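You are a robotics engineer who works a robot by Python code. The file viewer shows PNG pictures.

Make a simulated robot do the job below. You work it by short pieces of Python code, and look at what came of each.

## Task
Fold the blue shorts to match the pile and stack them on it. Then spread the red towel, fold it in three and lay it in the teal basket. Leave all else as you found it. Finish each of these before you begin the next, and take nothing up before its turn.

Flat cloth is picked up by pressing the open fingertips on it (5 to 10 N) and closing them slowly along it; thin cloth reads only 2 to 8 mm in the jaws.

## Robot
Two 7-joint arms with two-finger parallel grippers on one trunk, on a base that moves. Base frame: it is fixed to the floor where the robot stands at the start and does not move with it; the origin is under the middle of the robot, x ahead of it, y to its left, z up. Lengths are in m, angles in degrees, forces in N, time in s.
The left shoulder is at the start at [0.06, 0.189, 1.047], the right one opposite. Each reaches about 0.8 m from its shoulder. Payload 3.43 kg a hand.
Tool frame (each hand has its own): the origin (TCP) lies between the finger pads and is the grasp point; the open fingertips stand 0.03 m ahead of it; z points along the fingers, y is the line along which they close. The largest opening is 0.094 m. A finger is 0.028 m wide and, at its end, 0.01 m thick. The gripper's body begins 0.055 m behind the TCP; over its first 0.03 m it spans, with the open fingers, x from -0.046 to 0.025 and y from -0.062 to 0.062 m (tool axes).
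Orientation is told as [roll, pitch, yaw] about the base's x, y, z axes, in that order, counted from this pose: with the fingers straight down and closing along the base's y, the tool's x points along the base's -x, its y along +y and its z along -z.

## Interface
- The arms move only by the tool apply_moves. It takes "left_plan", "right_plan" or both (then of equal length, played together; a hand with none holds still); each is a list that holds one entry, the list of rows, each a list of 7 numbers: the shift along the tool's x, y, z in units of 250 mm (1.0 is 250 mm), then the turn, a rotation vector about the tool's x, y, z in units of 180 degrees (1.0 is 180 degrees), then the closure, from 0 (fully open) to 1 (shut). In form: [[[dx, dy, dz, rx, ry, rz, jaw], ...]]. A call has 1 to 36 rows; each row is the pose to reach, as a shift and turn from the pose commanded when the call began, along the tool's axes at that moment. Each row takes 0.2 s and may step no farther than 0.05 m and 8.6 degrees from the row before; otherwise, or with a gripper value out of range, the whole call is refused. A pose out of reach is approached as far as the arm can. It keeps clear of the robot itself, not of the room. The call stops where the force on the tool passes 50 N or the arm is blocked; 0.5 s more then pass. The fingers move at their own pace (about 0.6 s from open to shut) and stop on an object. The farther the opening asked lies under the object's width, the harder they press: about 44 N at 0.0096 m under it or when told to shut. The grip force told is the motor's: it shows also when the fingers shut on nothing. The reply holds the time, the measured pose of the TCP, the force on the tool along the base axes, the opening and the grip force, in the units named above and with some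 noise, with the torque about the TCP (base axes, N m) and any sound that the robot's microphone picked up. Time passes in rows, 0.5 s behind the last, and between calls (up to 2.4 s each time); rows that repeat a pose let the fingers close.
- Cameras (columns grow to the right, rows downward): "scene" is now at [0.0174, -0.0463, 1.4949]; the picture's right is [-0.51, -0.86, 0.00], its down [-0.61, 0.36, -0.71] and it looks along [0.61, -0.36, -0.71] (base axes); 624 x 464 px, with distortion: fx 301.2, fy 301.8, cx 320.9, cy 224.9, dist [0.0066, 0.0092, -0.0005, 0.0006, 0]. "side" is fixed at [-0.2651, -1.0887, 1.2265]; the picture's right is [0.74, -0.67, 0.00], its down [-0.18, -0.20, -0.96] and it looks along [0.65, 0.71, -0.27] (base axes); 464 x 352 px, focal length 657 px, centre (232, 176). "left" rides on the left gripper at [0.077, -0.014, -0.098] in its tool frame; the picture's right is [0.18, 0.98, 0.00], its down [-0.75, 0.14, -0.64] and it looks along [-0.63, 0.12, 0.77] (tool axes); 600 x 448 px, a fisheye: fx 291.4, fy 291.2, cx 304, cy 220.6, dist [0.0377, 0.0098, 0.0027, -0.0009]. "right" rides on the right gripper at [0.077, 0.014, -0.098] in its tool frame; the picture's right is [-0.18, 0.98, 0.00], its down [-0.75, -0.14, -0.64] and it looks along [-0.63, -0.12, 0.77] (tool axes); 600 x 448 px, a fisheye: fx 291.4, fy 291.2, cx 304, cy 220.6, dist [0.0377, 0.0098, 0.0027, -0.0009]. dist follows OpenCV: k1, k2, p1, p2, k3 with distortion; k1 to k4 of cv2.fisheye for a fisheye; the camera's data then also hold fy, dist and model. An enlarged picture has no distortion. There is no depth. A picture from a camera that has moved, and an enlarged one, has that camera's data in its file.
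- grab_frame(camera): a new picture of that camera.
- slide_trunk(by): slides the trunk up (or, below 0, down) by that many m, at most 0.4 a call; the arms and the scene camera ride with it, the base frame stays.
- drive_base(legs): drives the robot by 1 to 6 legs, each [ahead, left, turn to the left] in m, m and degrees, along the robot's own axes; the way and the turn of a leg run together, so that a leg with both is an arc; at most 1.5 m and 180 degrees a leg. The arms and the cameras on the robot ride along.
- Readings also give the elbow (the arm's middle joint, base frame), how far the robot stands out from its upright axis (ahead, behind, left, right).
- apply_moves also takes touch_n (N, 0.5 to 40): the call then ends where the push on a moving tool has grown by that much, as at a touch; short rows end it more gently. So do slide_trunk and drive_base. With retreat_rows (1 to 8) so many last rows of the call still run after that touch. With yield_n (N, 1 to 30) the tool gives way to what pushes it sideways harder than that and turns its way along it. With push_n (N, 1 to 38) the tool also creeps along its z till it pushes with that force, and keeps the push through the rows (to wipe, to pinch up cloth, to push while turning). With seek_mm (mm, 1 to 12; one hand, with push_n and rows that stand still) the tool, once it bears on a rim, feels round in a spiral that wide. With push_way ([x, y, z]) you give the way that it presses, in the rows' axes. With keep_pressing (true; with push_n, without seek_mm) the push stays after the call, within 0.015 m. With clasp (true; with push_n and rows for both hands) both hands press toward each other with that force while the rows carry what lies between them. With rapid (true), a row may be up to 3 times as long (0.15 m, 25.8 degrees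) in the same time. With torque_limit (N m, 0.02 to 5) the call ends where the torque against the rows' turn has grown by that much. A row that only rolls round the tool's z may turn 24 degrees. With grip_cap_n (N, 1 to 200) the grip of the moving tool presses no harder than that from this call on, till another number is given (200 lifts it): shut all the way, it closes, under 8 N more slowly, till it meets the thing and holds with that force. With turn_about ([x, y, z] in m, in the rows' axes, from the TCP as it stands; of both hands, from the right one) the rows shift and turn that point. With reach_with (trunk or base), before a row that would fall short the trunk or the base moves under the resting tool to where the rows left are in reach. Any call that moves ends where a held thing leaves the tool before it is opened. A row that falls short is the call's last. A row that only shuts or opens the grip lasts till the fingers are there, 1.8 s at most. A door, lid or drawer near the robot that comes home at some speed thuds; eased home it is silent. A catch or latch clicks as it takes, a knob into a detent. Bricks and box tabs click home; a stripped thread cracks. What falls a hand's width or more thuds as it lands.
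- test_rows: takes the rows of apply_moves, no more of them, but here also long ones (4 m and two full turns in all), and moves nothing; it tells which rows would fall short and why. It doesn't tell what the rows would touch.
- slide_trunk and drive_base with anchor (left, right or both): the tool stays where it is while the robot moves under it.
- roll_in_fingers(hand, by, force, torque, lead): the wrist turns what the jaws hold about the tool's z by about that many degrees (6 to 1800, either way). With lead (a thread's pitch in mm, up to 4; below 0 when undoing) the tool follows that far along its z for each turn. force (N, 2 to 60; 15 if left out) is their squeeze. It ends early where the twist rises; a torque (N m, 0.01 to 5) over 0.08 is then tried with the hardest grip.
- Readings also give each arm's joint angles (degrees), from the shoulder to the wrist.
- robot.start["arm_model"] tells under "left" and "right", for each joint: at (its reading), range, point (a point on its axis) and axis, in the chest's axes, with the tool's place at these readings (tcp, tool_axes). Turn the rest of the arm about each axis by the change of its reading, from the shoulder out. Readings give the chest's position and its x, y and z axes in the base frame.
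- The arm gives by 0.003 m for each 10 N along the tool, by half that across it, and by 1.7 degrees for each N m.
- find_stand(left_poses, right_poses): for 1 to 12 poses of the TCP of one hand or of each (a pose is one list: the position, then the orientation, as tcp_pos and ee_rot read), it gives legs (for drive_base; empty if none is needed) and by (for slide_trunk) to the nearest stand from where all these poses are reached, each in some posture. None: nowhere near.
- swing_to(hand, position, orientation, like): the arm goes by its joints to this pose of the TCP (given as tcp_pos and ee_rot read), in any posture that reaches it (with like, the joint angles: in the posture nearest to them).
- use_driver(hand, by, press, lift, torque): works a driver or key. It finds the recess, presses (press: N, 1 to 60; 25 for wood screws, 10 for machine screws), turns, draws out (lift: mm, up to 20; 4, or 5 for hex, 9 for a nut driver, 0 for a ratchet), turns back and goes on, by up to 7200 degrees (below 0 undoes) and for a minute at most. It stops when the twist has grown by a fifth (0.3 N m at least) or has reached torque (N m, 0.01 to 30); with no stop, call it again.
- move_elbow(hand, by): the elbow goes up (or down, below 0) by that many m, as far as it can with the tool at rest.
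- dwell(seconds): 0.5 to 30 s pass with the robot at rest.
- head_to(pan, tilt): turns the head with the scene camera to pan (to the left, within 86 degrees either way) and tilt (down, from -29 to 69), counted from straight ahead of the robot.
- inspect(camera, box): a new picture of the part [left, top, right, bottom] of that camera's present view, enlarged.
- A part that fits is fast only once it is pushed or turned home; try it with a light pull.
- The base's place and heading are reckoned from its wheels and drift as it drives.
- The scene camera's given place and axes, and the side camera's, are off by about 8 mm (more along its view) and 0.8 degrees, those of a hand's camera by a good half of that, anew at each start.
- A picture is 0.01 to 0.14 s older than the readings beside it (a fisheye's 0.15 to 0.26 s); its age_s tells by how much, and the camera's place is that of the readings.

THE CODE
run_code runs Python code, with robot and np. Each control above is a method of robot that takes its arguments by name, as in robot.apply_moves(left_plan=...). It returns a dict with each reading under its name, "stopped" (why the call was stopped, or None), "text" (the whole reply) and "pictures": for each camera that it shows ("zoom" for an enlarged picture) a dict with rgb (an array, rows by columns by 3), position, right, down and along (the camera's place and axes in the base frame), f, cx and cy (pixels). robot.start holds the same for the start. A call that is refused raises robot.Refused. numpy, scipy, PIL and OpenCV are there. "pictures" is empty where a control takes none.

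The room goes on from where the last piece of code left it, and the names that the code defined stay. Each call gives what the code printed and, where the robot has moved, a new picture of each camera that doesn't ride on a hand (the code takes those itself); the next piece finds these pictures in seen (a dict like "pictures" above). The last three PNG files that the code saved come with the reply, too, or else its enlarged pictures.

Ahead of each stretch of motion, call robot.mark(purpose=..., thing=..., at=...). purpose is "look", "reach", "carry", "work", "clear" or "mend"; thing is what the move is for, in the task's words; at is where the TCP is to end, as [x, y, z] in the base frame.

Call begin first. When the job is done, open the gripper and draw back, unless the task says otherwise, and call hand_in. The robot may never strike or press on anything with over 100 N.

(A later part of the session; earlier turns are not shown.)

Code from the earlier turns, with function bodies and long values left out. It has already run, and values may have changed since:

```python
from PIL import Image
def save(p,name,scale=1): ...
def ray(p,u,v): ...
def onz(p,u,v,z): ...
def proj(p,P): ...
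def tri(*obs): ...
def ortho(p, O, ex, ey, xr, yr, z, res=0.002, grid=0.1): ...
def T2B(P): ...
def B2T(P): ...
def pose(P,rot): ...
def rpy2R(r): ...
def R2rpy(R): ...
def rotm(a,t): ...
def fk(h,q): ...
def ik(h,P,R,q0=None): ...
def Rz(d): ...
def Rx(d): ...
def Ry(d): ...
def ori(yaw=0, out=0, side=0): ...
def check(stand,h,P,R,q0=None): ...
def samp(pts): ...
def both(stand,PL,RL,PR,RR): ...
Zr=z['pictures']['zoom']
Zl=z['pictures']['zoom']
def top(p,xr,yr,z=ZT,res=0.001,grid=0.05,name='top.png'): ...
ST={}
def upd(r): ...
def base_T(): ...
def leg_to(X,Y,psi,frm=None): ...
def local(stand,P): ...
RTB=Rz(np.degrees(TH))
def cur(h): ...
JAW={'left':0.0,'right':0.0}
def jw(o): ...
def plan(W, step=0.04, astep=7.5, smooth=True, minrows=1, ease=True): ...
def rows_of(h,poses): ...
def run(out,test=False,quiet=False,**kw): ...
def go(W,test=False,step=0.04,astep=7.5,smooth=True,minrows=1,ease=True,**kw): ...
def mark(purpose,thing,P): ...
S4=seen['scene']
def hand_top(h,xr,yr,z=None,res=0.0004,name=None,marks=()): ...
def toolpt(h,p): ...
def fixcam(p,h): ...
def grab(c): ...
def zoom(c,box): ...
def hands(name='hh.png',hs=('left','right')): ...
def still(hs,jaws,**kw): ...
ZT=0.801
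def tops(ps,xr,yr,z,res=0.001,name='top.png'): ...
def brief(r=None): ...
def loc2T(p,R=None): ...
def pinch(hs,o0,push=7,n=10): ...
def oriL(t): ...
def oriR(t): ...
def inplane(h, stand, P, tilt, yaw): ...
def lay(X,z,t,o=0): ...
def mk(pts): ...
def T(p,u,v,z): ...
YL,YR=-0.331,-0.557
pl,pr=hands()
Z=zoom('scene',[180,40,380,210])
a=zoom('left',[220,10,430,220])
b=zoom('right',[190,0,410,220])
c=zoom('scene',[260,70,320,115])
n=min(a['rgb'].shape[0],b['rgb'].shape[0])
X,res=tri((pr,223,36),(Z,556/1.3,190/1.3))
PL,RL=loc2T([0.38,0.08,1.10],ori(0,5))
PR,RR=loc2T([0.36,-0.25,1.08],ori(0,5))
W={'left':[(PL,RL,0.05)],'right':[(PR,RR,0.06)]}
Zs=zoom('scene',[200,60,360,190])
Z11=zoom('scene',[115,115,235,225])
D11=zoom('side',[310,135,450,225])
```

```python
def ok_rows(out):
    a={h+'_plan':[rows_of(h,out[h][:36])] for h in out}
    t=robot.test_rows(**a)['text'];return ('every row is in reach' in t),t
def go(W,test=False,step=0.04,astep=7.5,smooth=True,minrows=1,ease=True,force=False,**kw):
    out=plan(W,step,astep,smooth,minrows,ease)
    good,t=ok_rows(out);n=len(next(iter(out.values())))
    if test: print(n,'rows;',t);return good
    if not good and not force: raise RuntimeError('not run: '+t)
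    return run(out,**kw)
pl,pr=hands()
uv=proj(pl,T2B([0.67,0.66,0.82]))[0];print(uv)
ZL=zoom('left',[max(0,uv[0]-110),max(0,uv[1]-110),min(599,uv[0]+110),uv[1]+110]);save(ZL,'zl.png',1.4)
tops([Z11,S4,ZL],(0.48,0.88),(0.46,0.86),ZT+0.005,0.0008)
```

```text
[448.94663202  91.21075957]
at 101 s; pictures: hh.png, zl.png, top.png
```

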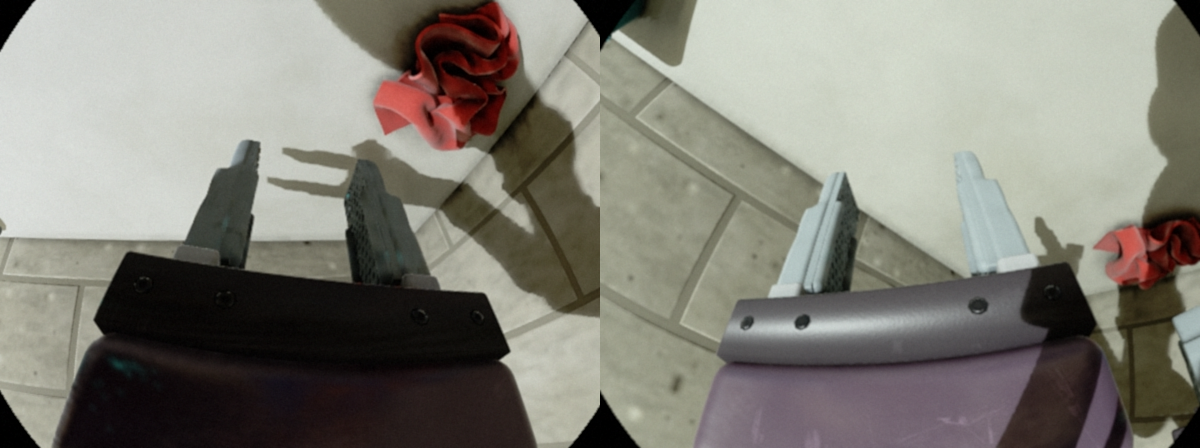

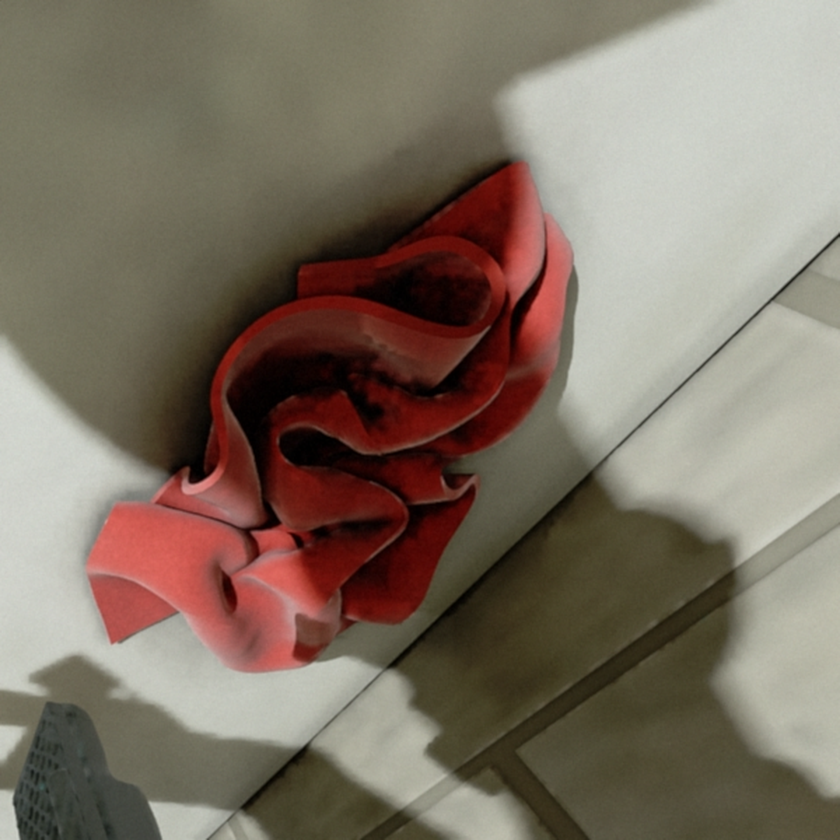

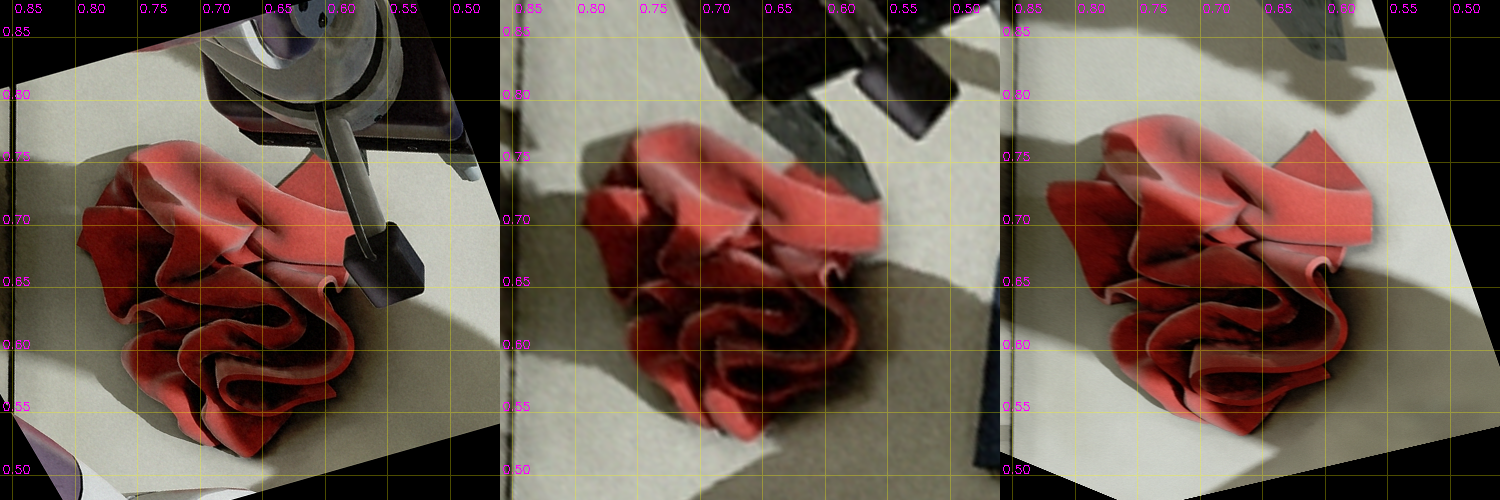

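```python
print('base R',[onz(Zr,u,v,z).round(3) for u,v,z in[(165,30,0.25),(178,120,0.25),(190,190,0.05),(300,180,0.25)]])
print('base L',[onz(Zl,u,v,z).round(3) for u,v,z in[(412,10,0.25),(385,100,0.25),(352,160,0.05),(240,163,0.25)]])
for n,a,b in[('Btop',(301,265),(543,565)),('Bwall',(380,258),(440,569)),('looptop',(445,243),(365,535)),('loopend',(497,290),(368,492)),('wave',(330,303),(540,532)),('wave2',(450,328),(440,510))]:
    X,res=tri((ZL,a[0]/1.4,a[1]/1.4),(Z11,b[0]/1.5,b[1]/1.5));print(n,B2T(X).round(3),res)
print('Btop side',B2T(tri((ZL,301/1.4,265/1.4),(D11,163/2,360/2))[0]),B2T(tri((ZL,301/1.4,265/1.4),(D11,165/2,425/2))[0]))
print('A',T(ZL,112/1.4,641/1.4,0.806),T(ZL,88/1.4,575/1.4,0.806),T(ZL,178/1.4,612/1.4,0.806))
for st in[(0.34,0.155,35,1.145),(0.345,0.155,35,1.12)]:
    for t in(18,24): both(st,[0.565,0.63,0.835],ori(80),[0.748,0.603,0.834],ori(45,t))
```

```text
base R [array([ 0.104, -0.208,  0.25 ]), array([ 0.169, -0.206,  0.25 ]), array([ 0.223, -0.192,  0.05 ]), array([ 0.243, -0.077,  0.25 ])]
base L [array([0.082, 0.193, 0.25 ]), array([0.151, 0.189, 0.25 ]), array([0.192, 0.194, 0.05 ]), array([0.233, 0.036, 0.25 ])]
Btop [0.582 0.627 0.755] [0.0047 0.0047]
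Bwall [0.574 0.686 0.732] [0.0037 0.0037]
looptop [0.563 0.693 0.771] [0.0046 0.0046]
loopend [0.562 0.651 0.851] [0.0017 0.0017]
wave [0.579 0.598 0.823] [0.0089 0.0089]
wave2 [0.565 0.612 0.872] [0.012 0.012]
Btop side [0.58272873 0.58233773 0.831     ] [0.58351416 0.59940533 0.8049    ]
A [0.775 0.608 0.806] [0.73  0.568 0.806] [0.747 0.643 0.806]
(0.34, 0.155, 35, 1.145) L [10. 41. 32. 84. -0. 23. 35.] 0.0 0.0 R [-33.  81.   4.  38. -11.  41.  31.] 0.0 0.0 gap 0.156
(0.34, 0.155, 35, 1.145) L [10. 41. 32. 84. -0. 23. 35.] 0.0 0.0 R [-34.  74.  12.  44. -20.  30.  40.] 0.0 0.0 gap 0.151
(0.345, 0.155, 35, 1.12) L [11. 37. 32. 87. -0. 25. 34.] 0.0 0.0 R [-34.  76.   6.  41. -11.  41.  31.] 0.0 0.0 gap 0.156
(0.345, 0.155, 35, 1.12) L [11. 37. 32. 87. -0. 25. 34.] 0.0 0.0 R [-35.  69.  13.  47. -20.  31.  40.] 0.0 0.0 gap 0.151
at 101 s; pictures: none, as the robot has not moved
```

```python
def swing(h,P,R,like=None):
    st=tuple(base_T())+(ST['chest position'][2],)
    q,ep,er,_=check(st,h,P,R,like)
    r=upd(robot.swing_to(hand=h,position=[float(x) for x in T2B(P)],orientation=[float(x) for x in R2rpy(RTB@R)],like=[float(x) for x in q]))
    brief();return r
mark('reach','red towel',[0.565,0.62,0.97])
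upd(robot.drive_base(legs=[leg_to(0.34,0.155,35)]));brief()
swing('left',[0.562,0.625,0.965],ori(82))
mark('reach','red towel',[0.73,0.50,0.98])
swing('right',[0.745,0.50,0.98],ori(45,22))
pl,pr=hands()
def zoom_at(c,P,half,name=None,scale=1):
    p=grab(c);uv=proj(p,T2B(P))[0];H,Wd=p['rgb'].shape[:2]
    l=int(np.clip(uv[0]-half,0,Wd-2*half-1));t=int(np.clip(uv[1]-half,0,H-2*half-1))
    z=zoom(c,[l,t,l+2*half,t+2*half])
    if name: save(z,name,scale)
    return z
ZL2=zoom_at('left',[0.58,0.64,0.83],90,'zl.png',1.4);ZR2=zoom_at('right',[0.72,0.6,0.81],110,'zr.png',1.4)
```

```text
t=101.7 stop=None base=[ 0.341  0.158 35.5  ] chest=1.145
 left P=[0.6079 0.4553 1.0624] rot=[ 12.  -14.5   9.6] F=[ 0.7 -0.5  0.2] open=0.0465 grip=0.0 q=[-23.1, 18.6, -13.1, 137.1, 152.3, -24.9, -157.1]
 right P=[0.7666 0.208  1.0426] rot=[-15.6 -14.8  65.9] F=[ 0.1  0.4 -0.3] open=0.0547 grip=0.0 q=[-1.8, 16.0, -12.7, 148.0, 140.7, -10.6, -169.1]
t=105.1 stop=None base=[ 0.341  0.158 35.4  ] chest=1.143
 left P=[0.5619 0.6255 0.9648] rot=[-0.  -0.1 82.1] F=[-0.5 -0.2  0.2] open=0.0465 grip=0.0 q=[9.7, 25.2, 22.6, 95.9, -0.1, 36.2, 37.3]
 right P=[0.7679 0.2094 1.0419] rot=[-15.6 -14.7  65.8] F=[ 0.1  0.4 -0.3] open=0.0547 grip=0.1 q=[-1.8, 15.8, -12.9, 148.0, 142.5, -11.1, -171.0]
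t=108.8 stop=None base=[ 0.341  0.158 35.4  ] chest=1.143
 left P=[0.5618 0.6257 0.9651] rot=[-0.  -0.1 82.1] F=[-0.2 -0.4  0. ] open=0.0465 grip=0.0 q=[9.7, 24.2, 24.1, 95.1, -0.1, 36.4, 37.2]
 right P=[0.7442 0.5003 0.9796] rot=[  0.2 -21.9  44.9] F=[-0.2  0.5  0.6] open=0.0547 grip=0.1 q=[-29.6, 51.4, -15.5, 102.6, -19.6, 21.7, 37.0]
at 109 s; pictures: scene, side, hh.png, zl.png, zr.png
```

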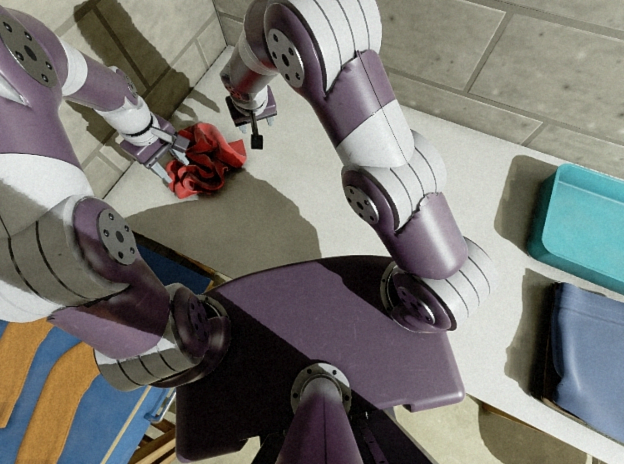

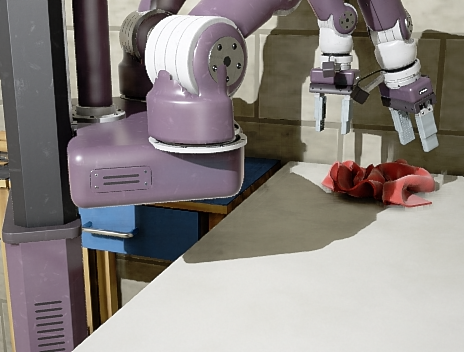

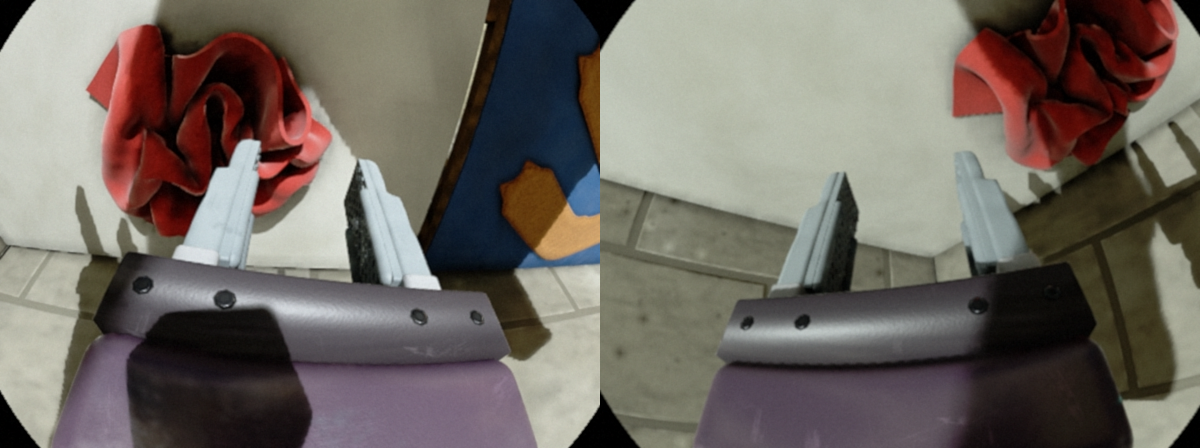

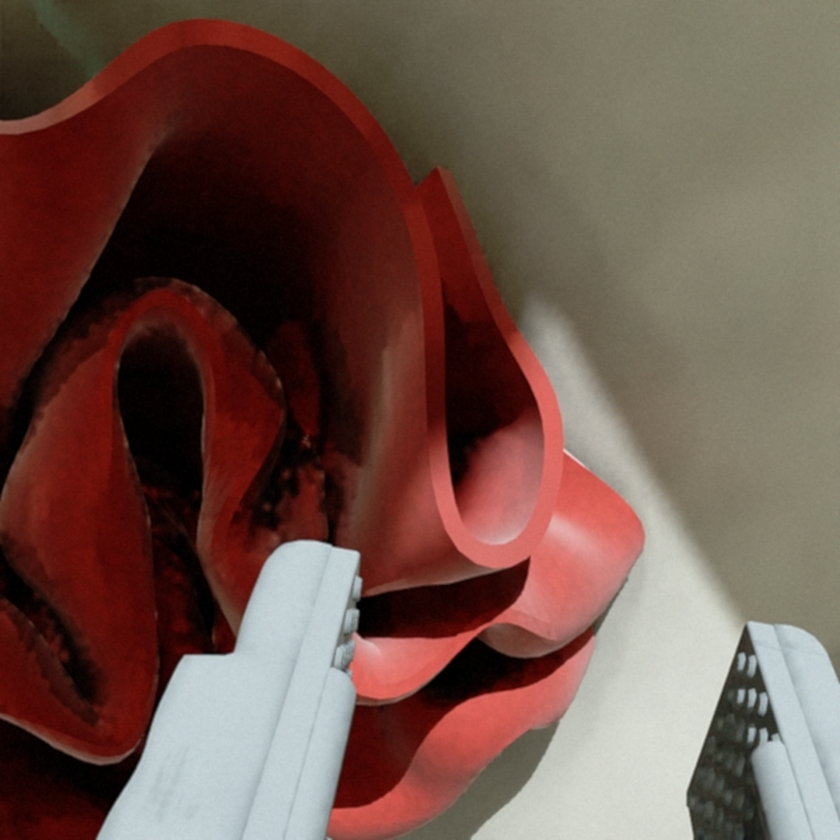

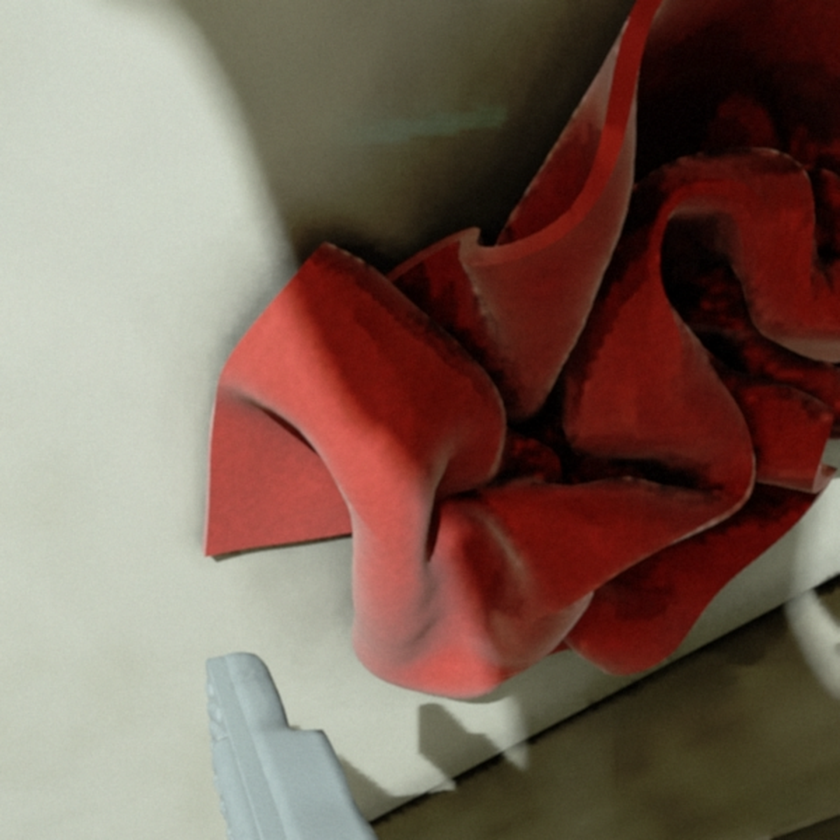

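```python
D12=zoom('side',[295,110,395,210]);save(D12,'zs.png',2)
Z12=zoom('scene',[140,120,260,210]);save(Z12,'z.png',1.6)
o=ST['left_opening']/2
tips=[toolpt('left',[sx*0.014,sy*o,0.03]) for sx in(1,-1) for sy in(1,-1)]
print(B2T(np.array(tips)).round(3));print((proj(D12,tips)*2).round(0));print((proj(Z12,tips)*1.6).round(0))
X,res=tri((ZL2,438/1.4,168/1.4),(ZL,301/1.4,265/1.4));print('B',B2T(X).round(3),res)
X,res=tri((ZL2,495/1.4,557/1.4),(ZL,495/1.4,280/1.4));print('loop end',B2T(X).round(3),res)
X,res=tri((ZL2,643/1.4,535/1.4),(ZL,522/1.4,163/1.4));print('apex',B2T(X).round(3),res)
print('A',T(ZR2,207/1.4,555/1.4,0.807),T(ZR2,217/1.4,400/1.4,0.807),T(ZR2,350/1.4,535/1.4,0.807),T(pl,87,91,0.807))
X,res=tri((ZR2,207/1.4,555/1.4),(pl,87,91));print('A',B2T(X).round(3),res)
```

```text
[[0.537 0.615 0.935]
 [0.583 0.609 0.935]
 [0.541 0.643 0.935]
 [0.587 0.636 0.935]]
[[252. 138.]
 [398. 152.]
 [284. 121.]
 [428. 135.]]
[[310. 440.]
 [418. 325.]
 [239. 394.]
 [347. 281.]]
B [0.579 0.585 0.822] [0.0023 0.0023]
loop end [0.564 0.647 0.853] [0.0039 0.0039]
apex [0.534 0.656 0.817] [0.0013 0.0013]
A [0.785 0.608 0.807] [0.739 0.568 0.807] [0.749 0.648 0.807] [0.779 0.605 0.807]
A [0.783 0.606 0.806] [0.0022 0.0022]
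at 109 s; pictures: zs.png, z.png
```

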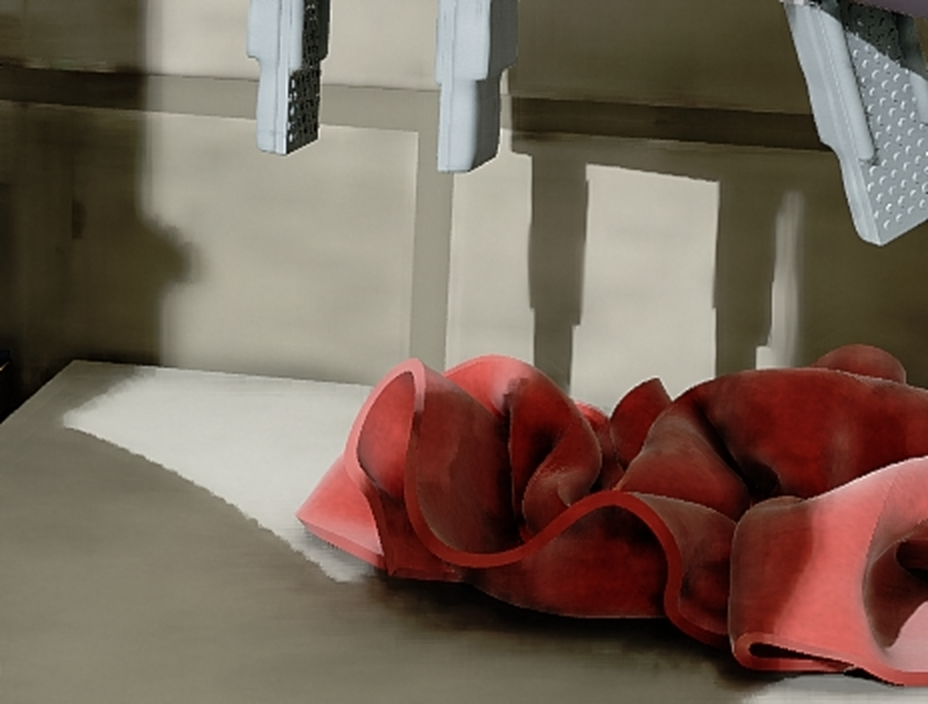

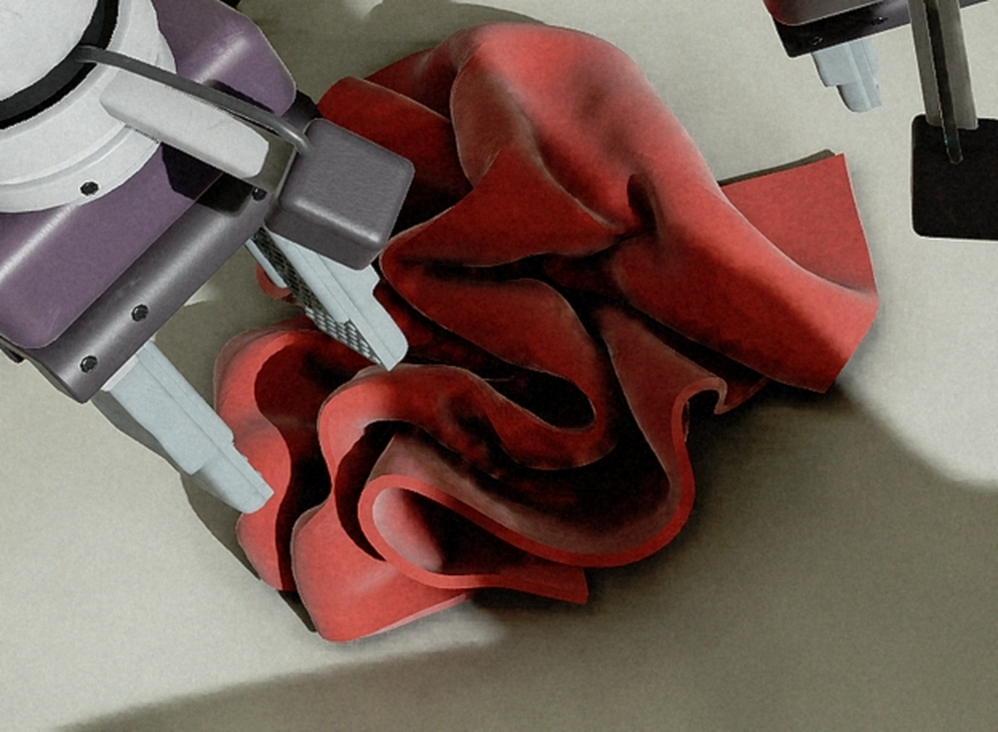

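```python
def sp(u,v): return (D12,(u-38)/2,(v-18)/2)
def cp(u,v): return (Z12,(u+33)/1.6,(v-49)/1.6)
def lp(u,v): return (ZL2,u/1.4,v/1.4)
X,res=tri(sp(388,572),cp(586,602),lp(438,168));print('B',B2T(X).round(3),res)
X,res=tri(sp(415,364),cp(368,495),lp(495,557));print('loop top',B2T(X).round(3),res)
X,res=tri(sp(297,516),cp(335,641),lp(643,535));print('apex',B2T(X).round(3),res)
def densify(c,n=20):
    c=np.array(c,float);return np.vstack([np.linspace(a,b,n,endpoint=False) for a,b in zip(c[:-1],c[1:])]+[c[-1:]])
wallC=densify([(586,600),(530,587),(480,580),(430,578),(390,555),(366,515),(372,490)]);wallS=densify([(388,572),(382,525),(368,485),(351,455),(358,420),(385,382),(415,364)])
waveC=densify([(372,490),(395,482),(450,505),(510,540),(580,558),(640,552),(680,515),(685,470)]);waveS=densify([(415,364),(418,400),(412,470),(415,520),(445,553),(495,560),(545,535),(610,497)])
def trace(ptsL,C,S):
    for u,v in ptsL:
        o,d=ray(*lp(u,v));best=None
        for z in np.arange(0.80,0.89,0.001):
            P=o+d*(z-o[2])/d[2]
            c=proj(Z12,P)[0]*1.6+[-33,49];s=proj(D12,P)[0]*2+[38,18]
            e=np.linalg.norm(C-c,axis=1).min()**2+np.linalg.norm(S-s,axis=1).min()**2
            if best is None or e<best[0]: best=(e,P)
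        print((u,v),B2T(best[1]).round(3),round(best[0]**.5))
print('wall');trace([(440,172),(465,230),(492,295),(528,355),(553,420),(545,505)],wallC,wallS)
print('wave');trace([(445,500),(434,400),(430,290),(405,190),(335,90),(210,32)],waveC,waveS)
```

```text
B [0.58  0.584 0.816] [0.0021 0.0013 0.0018]
loop top [0.57  0.64  0.865] [0.0033 0.0016 0.0019]
apex [0.534 0.658 0.808] [0.0003 0.0011 0.001 ]
wall
(440, 172) [0.581 0.586 0.815] 11
(465, 230) [0.576 0.595 0.822] 5
(492, 295) [0.57  0.604 0.83 ] 2
(528, 355) [0.563 0.612 0.838] 2
(553, 420) [0.558 0.622 0.844] 2
(545, 505) [0.559 0.635 0.852] 5
wave
(445, 500) [0.578 0.631 0.862] 6
(434, 400) [0.58  0.615 0.856] 3
(430, 290) [0.581 0.6   0.845] 1
(405, 190) [0.586 0.586 0.84 ] 3
(335, 90) [0.599 0.573 0.827] 4
(210, 32) [0.618 0.566 0.83 ] 6
at 109 s; pictures: none, as the robot has not moved
```

```python
Ac=np.array([0.784,0.607]);uAB=np.array([-0.749,-0.663]);uAD=np.array([-0.663,0.749])
for u,v,z in[(260,408,0.82),(310,445,0.83),(340,490,0.832),(352,540,0.83)]:
    P=T(ZR2,u/1.4,v/1.4,z);print(P,((P[:2]-Ac)@uAB).round(3),((P[:2]-Ac)@uAD).round(3))
RB=Rz(108-90)@Ry(-28)@ori(90)
zB=RB[:,2];nB=Rz(18)@np.array([np.cos(np.radians(28)),0,np.sin(np.radians(28))])
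EB=np.array([0.568,0.607,0.833])
tipB=EB-0.008*nB-0.022*zB
PB=tipB-0.03*zB
RA=ori(42,19);tipA=np.r_[Ac+uAB*0.013+uAD*0.012,0.807];PA=tipA-0.03*RA[:,2]+[0,0,0.005]
print(PB,PA)
W={'left':[(PB+[0,0,0.04],RB,0.026),(PB,RB,0.026)],'right':[(PA+[0.0,-0.015,0.08],RA,0.046),(PA+[0.006,0,0.035],RA,0.046)]}
go(W,test=True)
both(tuple(base_T())+(1.143,),PB,RB,PA,RA)
```

```text
[0.729 0.573 0.82 ] 0.064 0.011
[0.726 0.588 0.83 ] 0.056 0.024
[0.73  0.607 0.832] 0.04 0.036
[0.741 0.629 0.83 ] 0.018 0.045
[0.53806445 0.59727335 0.8751575 ] [0.75904867 0.60083357 0.84036556]
7 rows; every row is in reach
(np.float64(0.34137011088283664), np.float64(0.15771042259736617), np.float64(35.400000000000006), 1.143) L [ 18.  -3.  81.  82. 104.  16. -47.] 0.0 0.0 R [-32.  78.   6.  41. -13.  39.  35.] 0.0 0.0 gap 0.206
at 109 s; pictures: scene, side
```

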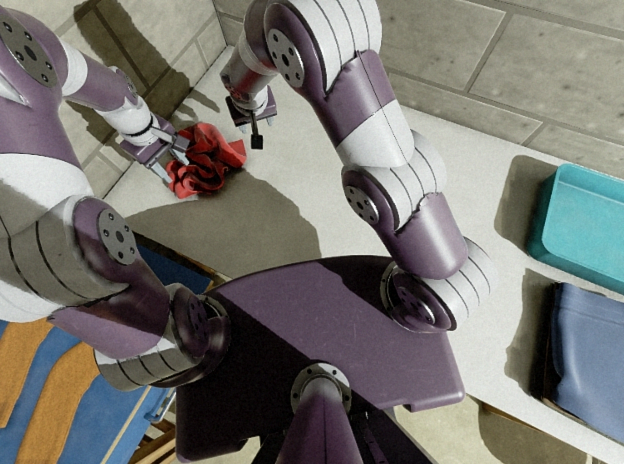

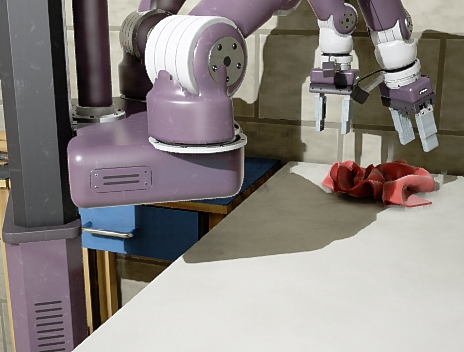

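```python
tl=24
RB=Rz(108-90)@Ry(-tl)@ori(90)
zB=RB[:,2];nB=Rz(18)@np.array([np.cos(np.radians(tl)),0,np.sin(np.radians(tl))])
tipB=EB-0.008*nB-0.028*zB;PB=tipB-0.03*zB
mark('reach','red towel',PB)
W={'left':[(PB-0.035*zB,RB,0.026),(PB,RB,0.026)],'right':[(PA+[0.0,-0.015,0.08],RA,0.042),(PA+[0.004,0,0.035],RA,0.042)]}
go(W,step=0.03,astep=6)
ZL3=zoom('left',[210,60,410,260]);ZR3=zoom('right',[200,60,400,260])
Image.fromarray(np.hstack([ZL3['rgb'],ZR3['rgb']]).astype(np.uint8)).save('hh.png')
D13=zoom('side',[295,130,445,230]);save(D13,'zs.png',2)
```

```text
t=111.1 stop=None base=[ 0.341  0.158 35.4  ] chest=1.143
 left P=[0.5379 0.5966 0.8828] rot=[-2.410e+01  1.000e-01  1.079e+02] F=[ 0.1 -0.4  0.1] open=0.0258 grip=0.1 q=[16.6, -6.4, 83.3, 79.0, 74.5, 13.7, -15.6]
 right P=[0.7638 0.6003 0.8756] rot=[ -0.3 -19.3  42.3] F=[0.2 0.6 0.1] open=0.0424 grip=0.1 q=[-32.3, 83.4, -16.7, 57.3, -13.3, 39.2, 34.4]
at 111 s; pictures: scene, side, hh.png, zs.png
```

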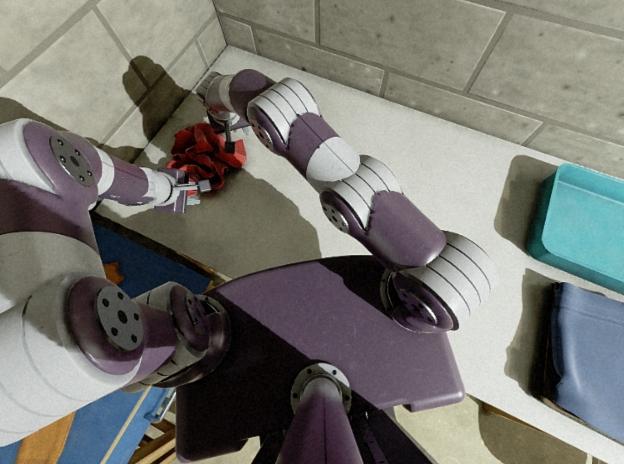

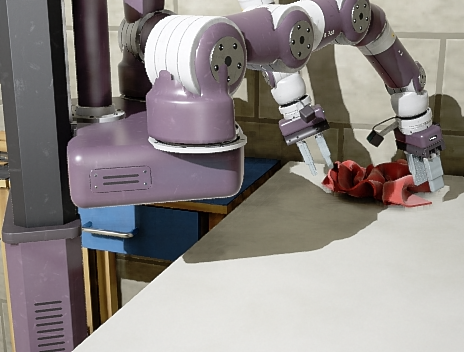

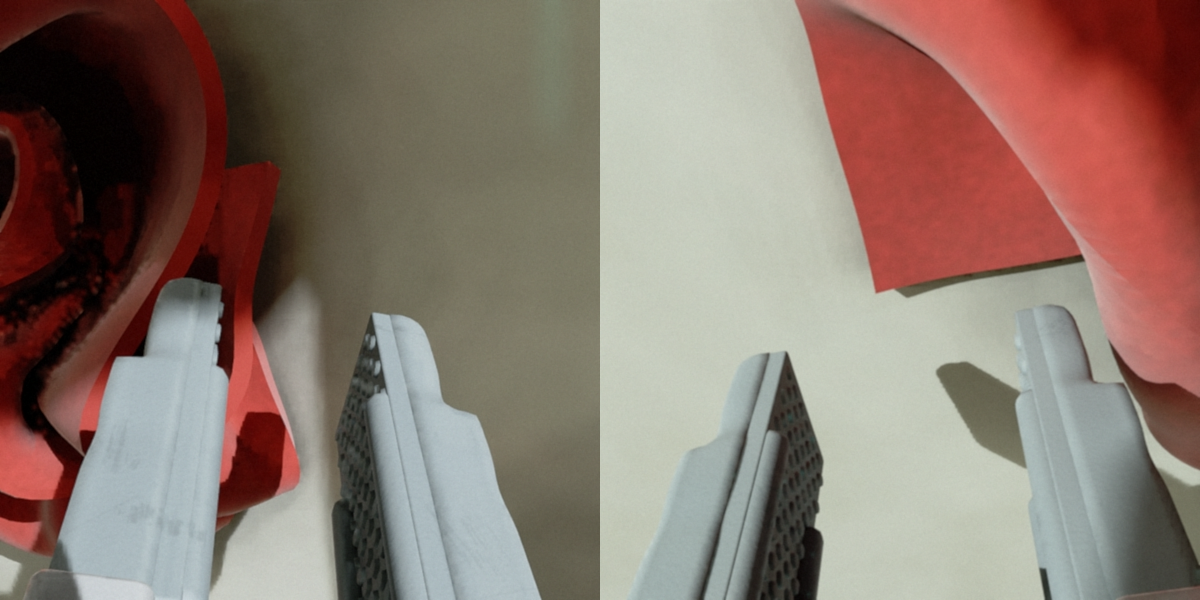

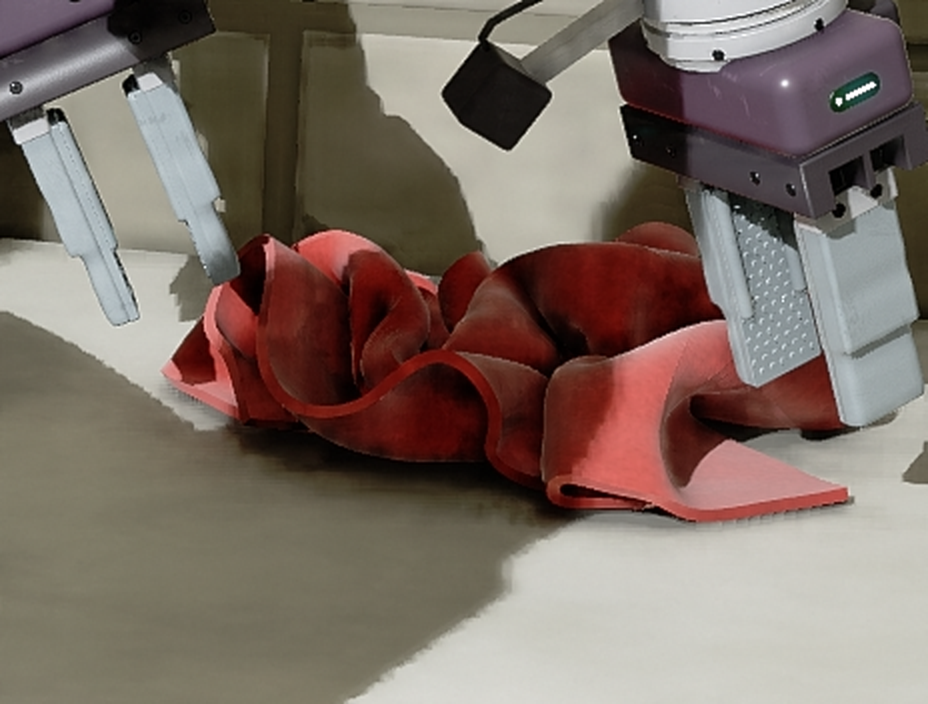

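```python
A3=T(ZR3,276,293,0.807);e3=T(ZR3,212,40,0.807);print(A3,e3)
Ac=A3[:2];uAB=(e3[:2]-Ac)/np.linalg.norm(e3[:2]-Ac);uAD=np.array([uAB[1],-uAB[0]]);print(uAB,uAD)
tipA=np.r_[Ac+uAB*0.015+uAD*0.012,0.812];PA=tipA-0.03*RA[:,2]+[0,0,0.005]
P,R=cur('left');PB2=P+0.044*R[:,2]
print(PA,PB2)
mark('reach','red towel',PB2)
go({'left':[(PB2,None,0.026)],'right':[(PA,RA,0.042)]},step=0.008,touch_n=6)
still(('right',),[jw(0.042)]*5,push_n=7)
ZL3=zoom('left',[210,60,410,260]);ZR3=zoom('right',[200,60,400,260])
Image.fromarray(np.hstack([ZL3['rgb'],ZR3['rgb']]).astype(np.uint8)).save('hh.png')
D13=zoom('side',[295,130,445,230]);save(D13,'zs.png',2)
```

```text
[0.786 0.608 0.807] [0.741 0.57  0.807]
[-0.76402992 -0.64518082] [-0.64518082  0.76402992]
[0.75953905 0.60095522 0.84536556] [0.55504451 0.60203588 0.84263536]
t=114.1 stop=None base=[ 0.341  0.158 35.4  ] chest=1.145
 left P=[0.5555 0.6027 0.8425] rot=[-24.1   0.2 107.9] F=[-0.  -0.4  0. ] open=0.0258 grip=0.0 q=[14.7, 3.1, 87.6, 66.7, 82.1, 12.7, -21.6]
 right P=[0.7601 0.6008 0.845 ] rot=[ -0.2 -18.9  42. ] F=[-0.1  0.4  0.7] open=0.0424 grip=0.1 q=[-32.6, 87.4, -15.6, 53.7, -13.6, 38.1, 35.5]
t=115.8 stop=None base=[ 0.341  0.158 35.4  ] chest=1.145
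 left P=[0.5553 0.6025 0.8425] rot=[-24.1   0.2 107.9] F=[ 0.  -0.4  0.1] open=0.0258 grip=0.1 q=[14.7, 3.3, 87.5, 66.6, 82.1, 12.7, -21.6]
 right P=[0.7613 0.602  0.8432] rot=[  0.3 -18.9  41.9] F=[-0.8 -0.2  5.8] open=0.0424 grip=0.0 q=[-32.4, 88.4, -15.7, 52.1, -12.6, 38.5, 34.4]
at 116 s; pictures: scene, side, hh.png, zs.png
```

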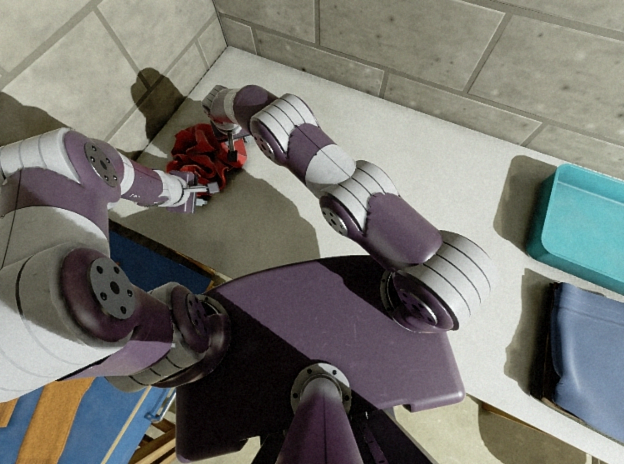

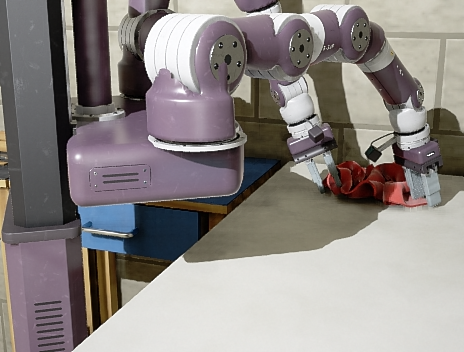

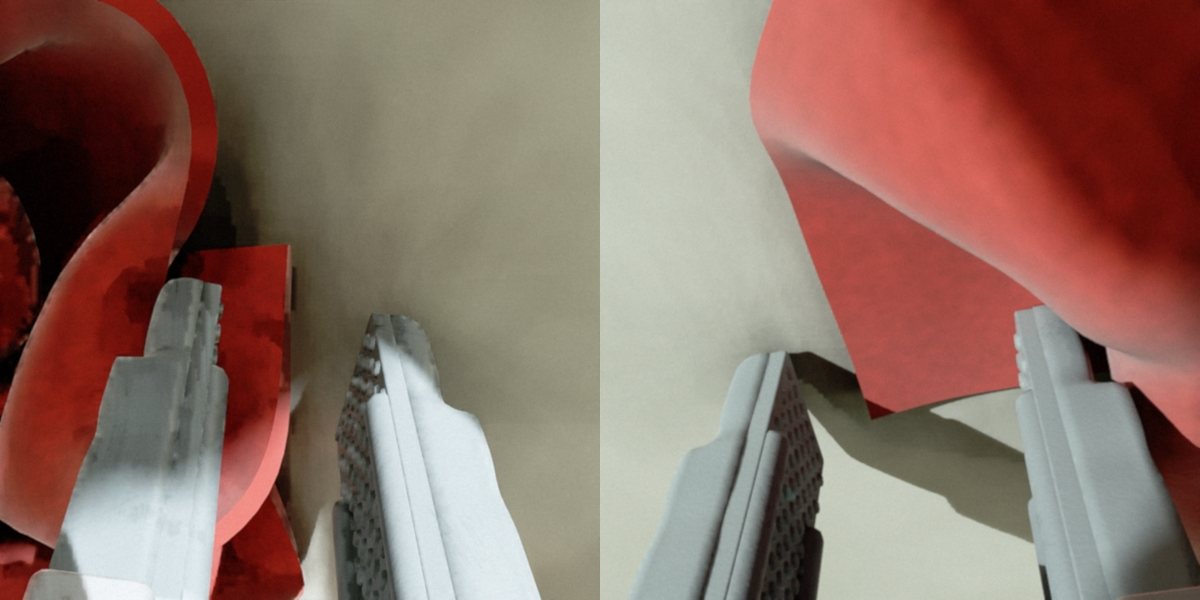

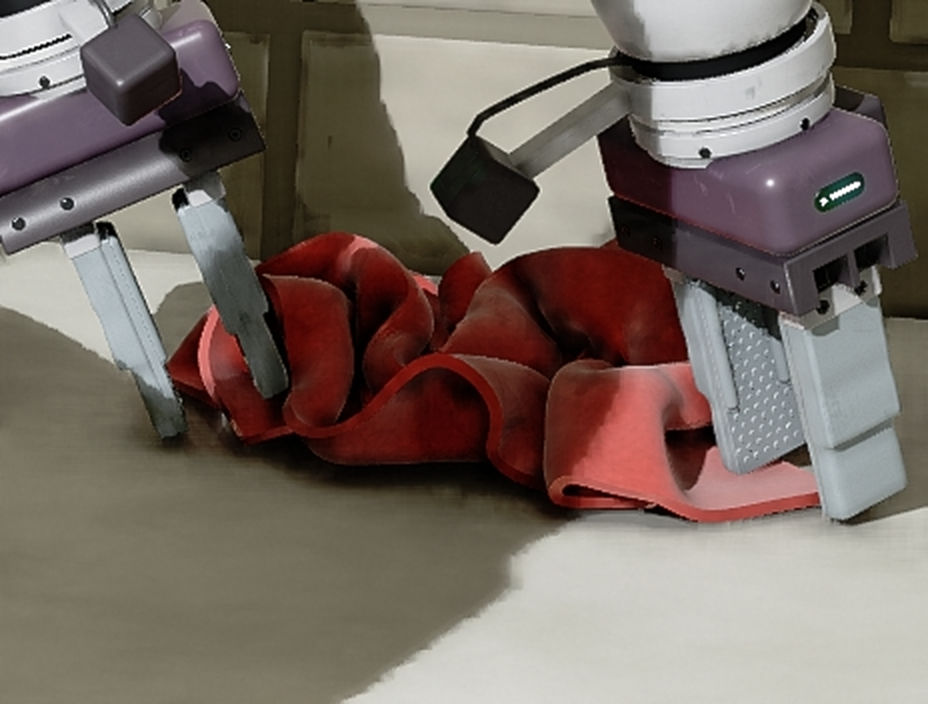

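```python
mark('work','red towel',cur('left')[0])
still(('left',),[1.0,1.0],grip_cap_n=25)
rows=[[0,0,0,-4/180*min(1,(i+1)/2),0,0,jw(o)] for i,o in enumerate([0.042,0.042,0.033,0.024,0.015])]+[[0,0,0,-4/180,0,0,1.0]]*2
r=upd(robot.apply_moves(right_plan=[rows],push_n=8,grip_cap_n=25));JAW['right']=1.0;brief()
if r['stopped']: still(('right',),[1.0,1.0],push_n=7)
ZL3=zoom('left',[210,60,410,260]);ZR3=zoom('right',[200,60,400,260])
Image.fromarray(np.hstack([ZL3['rgb'],ZR3['rgb']]).astype(np.uint8)).save('hh.png')
D13=zoom('side',[295,130,445,230]);save(D13,'zs.png',2)
```

```text
t=117.5 stop=None base=[ 0.341  0.158 35.4  ] chest=1.145
 left P=[0.5556 0.6022 0.8428] rot=[-23.8   0.3 108. ] F=[ 0.3 -0.4  0.5] open=0.0027 grip=27.2 q=[14.6, 3.7, 86.7, 67.2, 81.7, 12.6, -21.0]
 right P=[0.7614 0.602  0.8432] rot=[  0.3 -18.9  41.9] F=[-0.7  0.2  5.7] open=0.0424 grip=0.4 q=[-32.4, 88.3, -15.7, 52.2, -12.6, 38.5, 34.4]
t=125.8 stop=None base=[ 0.341  0.158 35.4  ] chest=1.145
 left P=[0.5556 0.6024 0.8429] rot=[-23.9   0.3 108. ] F=[ 0.3 -0.4  0.3] open=0.0027 grip=27.2 q=[14.6, 3.7, 86.7, 67.2, 81.7, 12.6, -21.0]
 right P=[0.7622 0.6036 0.8426] rot=[  4.4 -19.3  41.6] F=[-0.7  2.   9.5] open=0.0042 grip=27.5 q=[-31.1, 86.5, -14.7, 55.1, -6.9, 33.7, 29.0]
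at 126 s; pictures: scene, side, hh.png, zs.png
```

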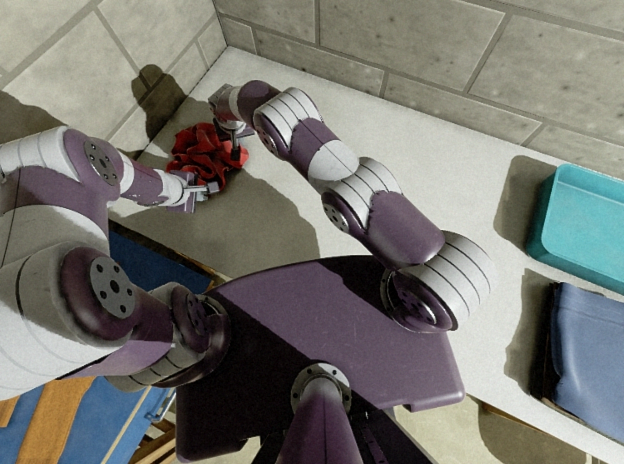

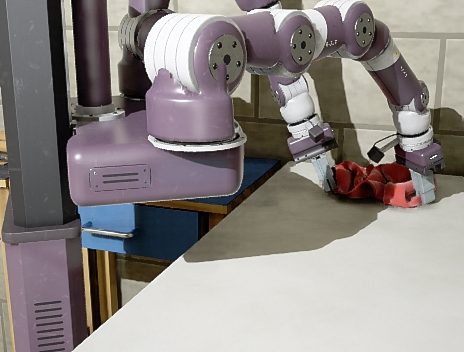

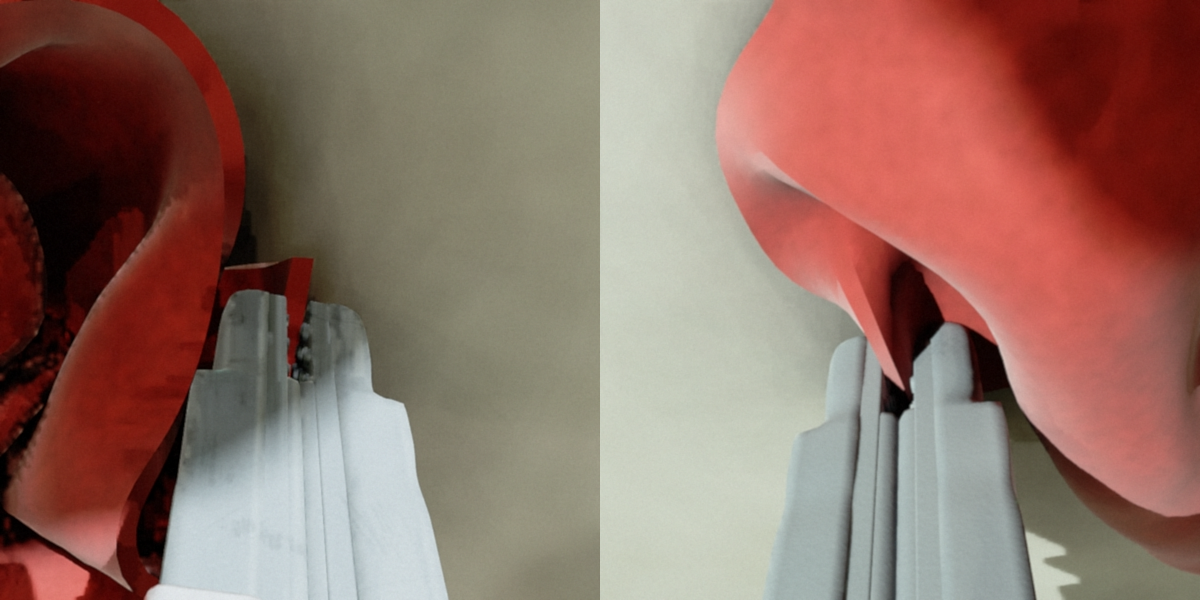

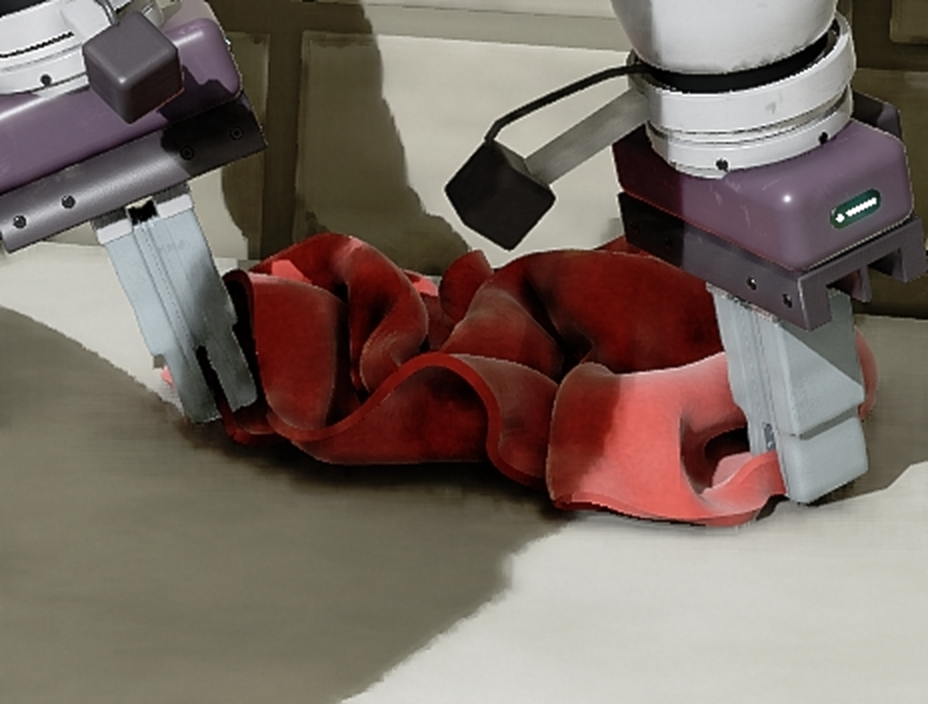

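```python
PL,RL=loc2T([0.42,0.16,1.12],oriL(15));PR,RR=loc2T([0.42,-0.14,1.12],Ry(-15)@ori(-90))
print(PL,PR)
P0,R0_=cur('left')
W={'left':[(P0+[-0.012,-0.005,0.06],Rz(10)@Ry(-14)@ori(90),0),([0.56,0.575,1.0],ori(50),0),([0.575,0.55,1.07],ori(0,3),0),(PL,RL,0)],
   'right':[([0.775,0.585,0.905],ori(38,18),0),([0.79,0.49,1.0],ori(10,14,8),0),([0.785,0.38,1.07],Rz(40)@Ry(-14)@ori(-62),0),(PR,RR,0)]}
go(W,test=True,step=0.03)
```

```text
[0.5910388  0.53142896 1.12      ] [0.76482315 0.28689062 1.12      ]
26 rows; every row is in reach
at 126 s; pictures: scene, side
```

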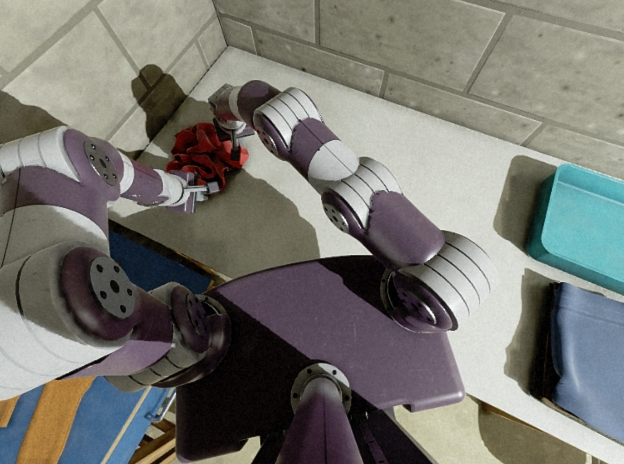

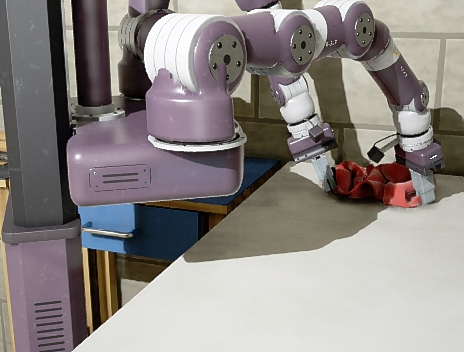

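```python
mark('work','red towel',PL)
go(W,step=0.03)
hands();
```

```text
t=131.5 stop=None base=[ 0.341  0.158 35.4  ] chest=1.145
 left P=[0.5914 0.5295 1.1192] rot=[ 14.9   0.1 -54.5] F=[-0.1 -0.5  0. ] open=0.0025 grip=27.0 q=[-5.4, 3.2, 7.5, 116.4, -2.6, 38.0, -82.6]
 right P=[0.7662 0.2882 1.1182] rot=[ 14.5  -0.6 -54.4] F=[ 0.2  0.4 -0.2] open=0.0040 grip=27.1 q=[-9.7, 14.3, -11.3, 124.9, -4.7, 37.9, 102.6]
at 132 s; pictures: scene, side, hh.png
```

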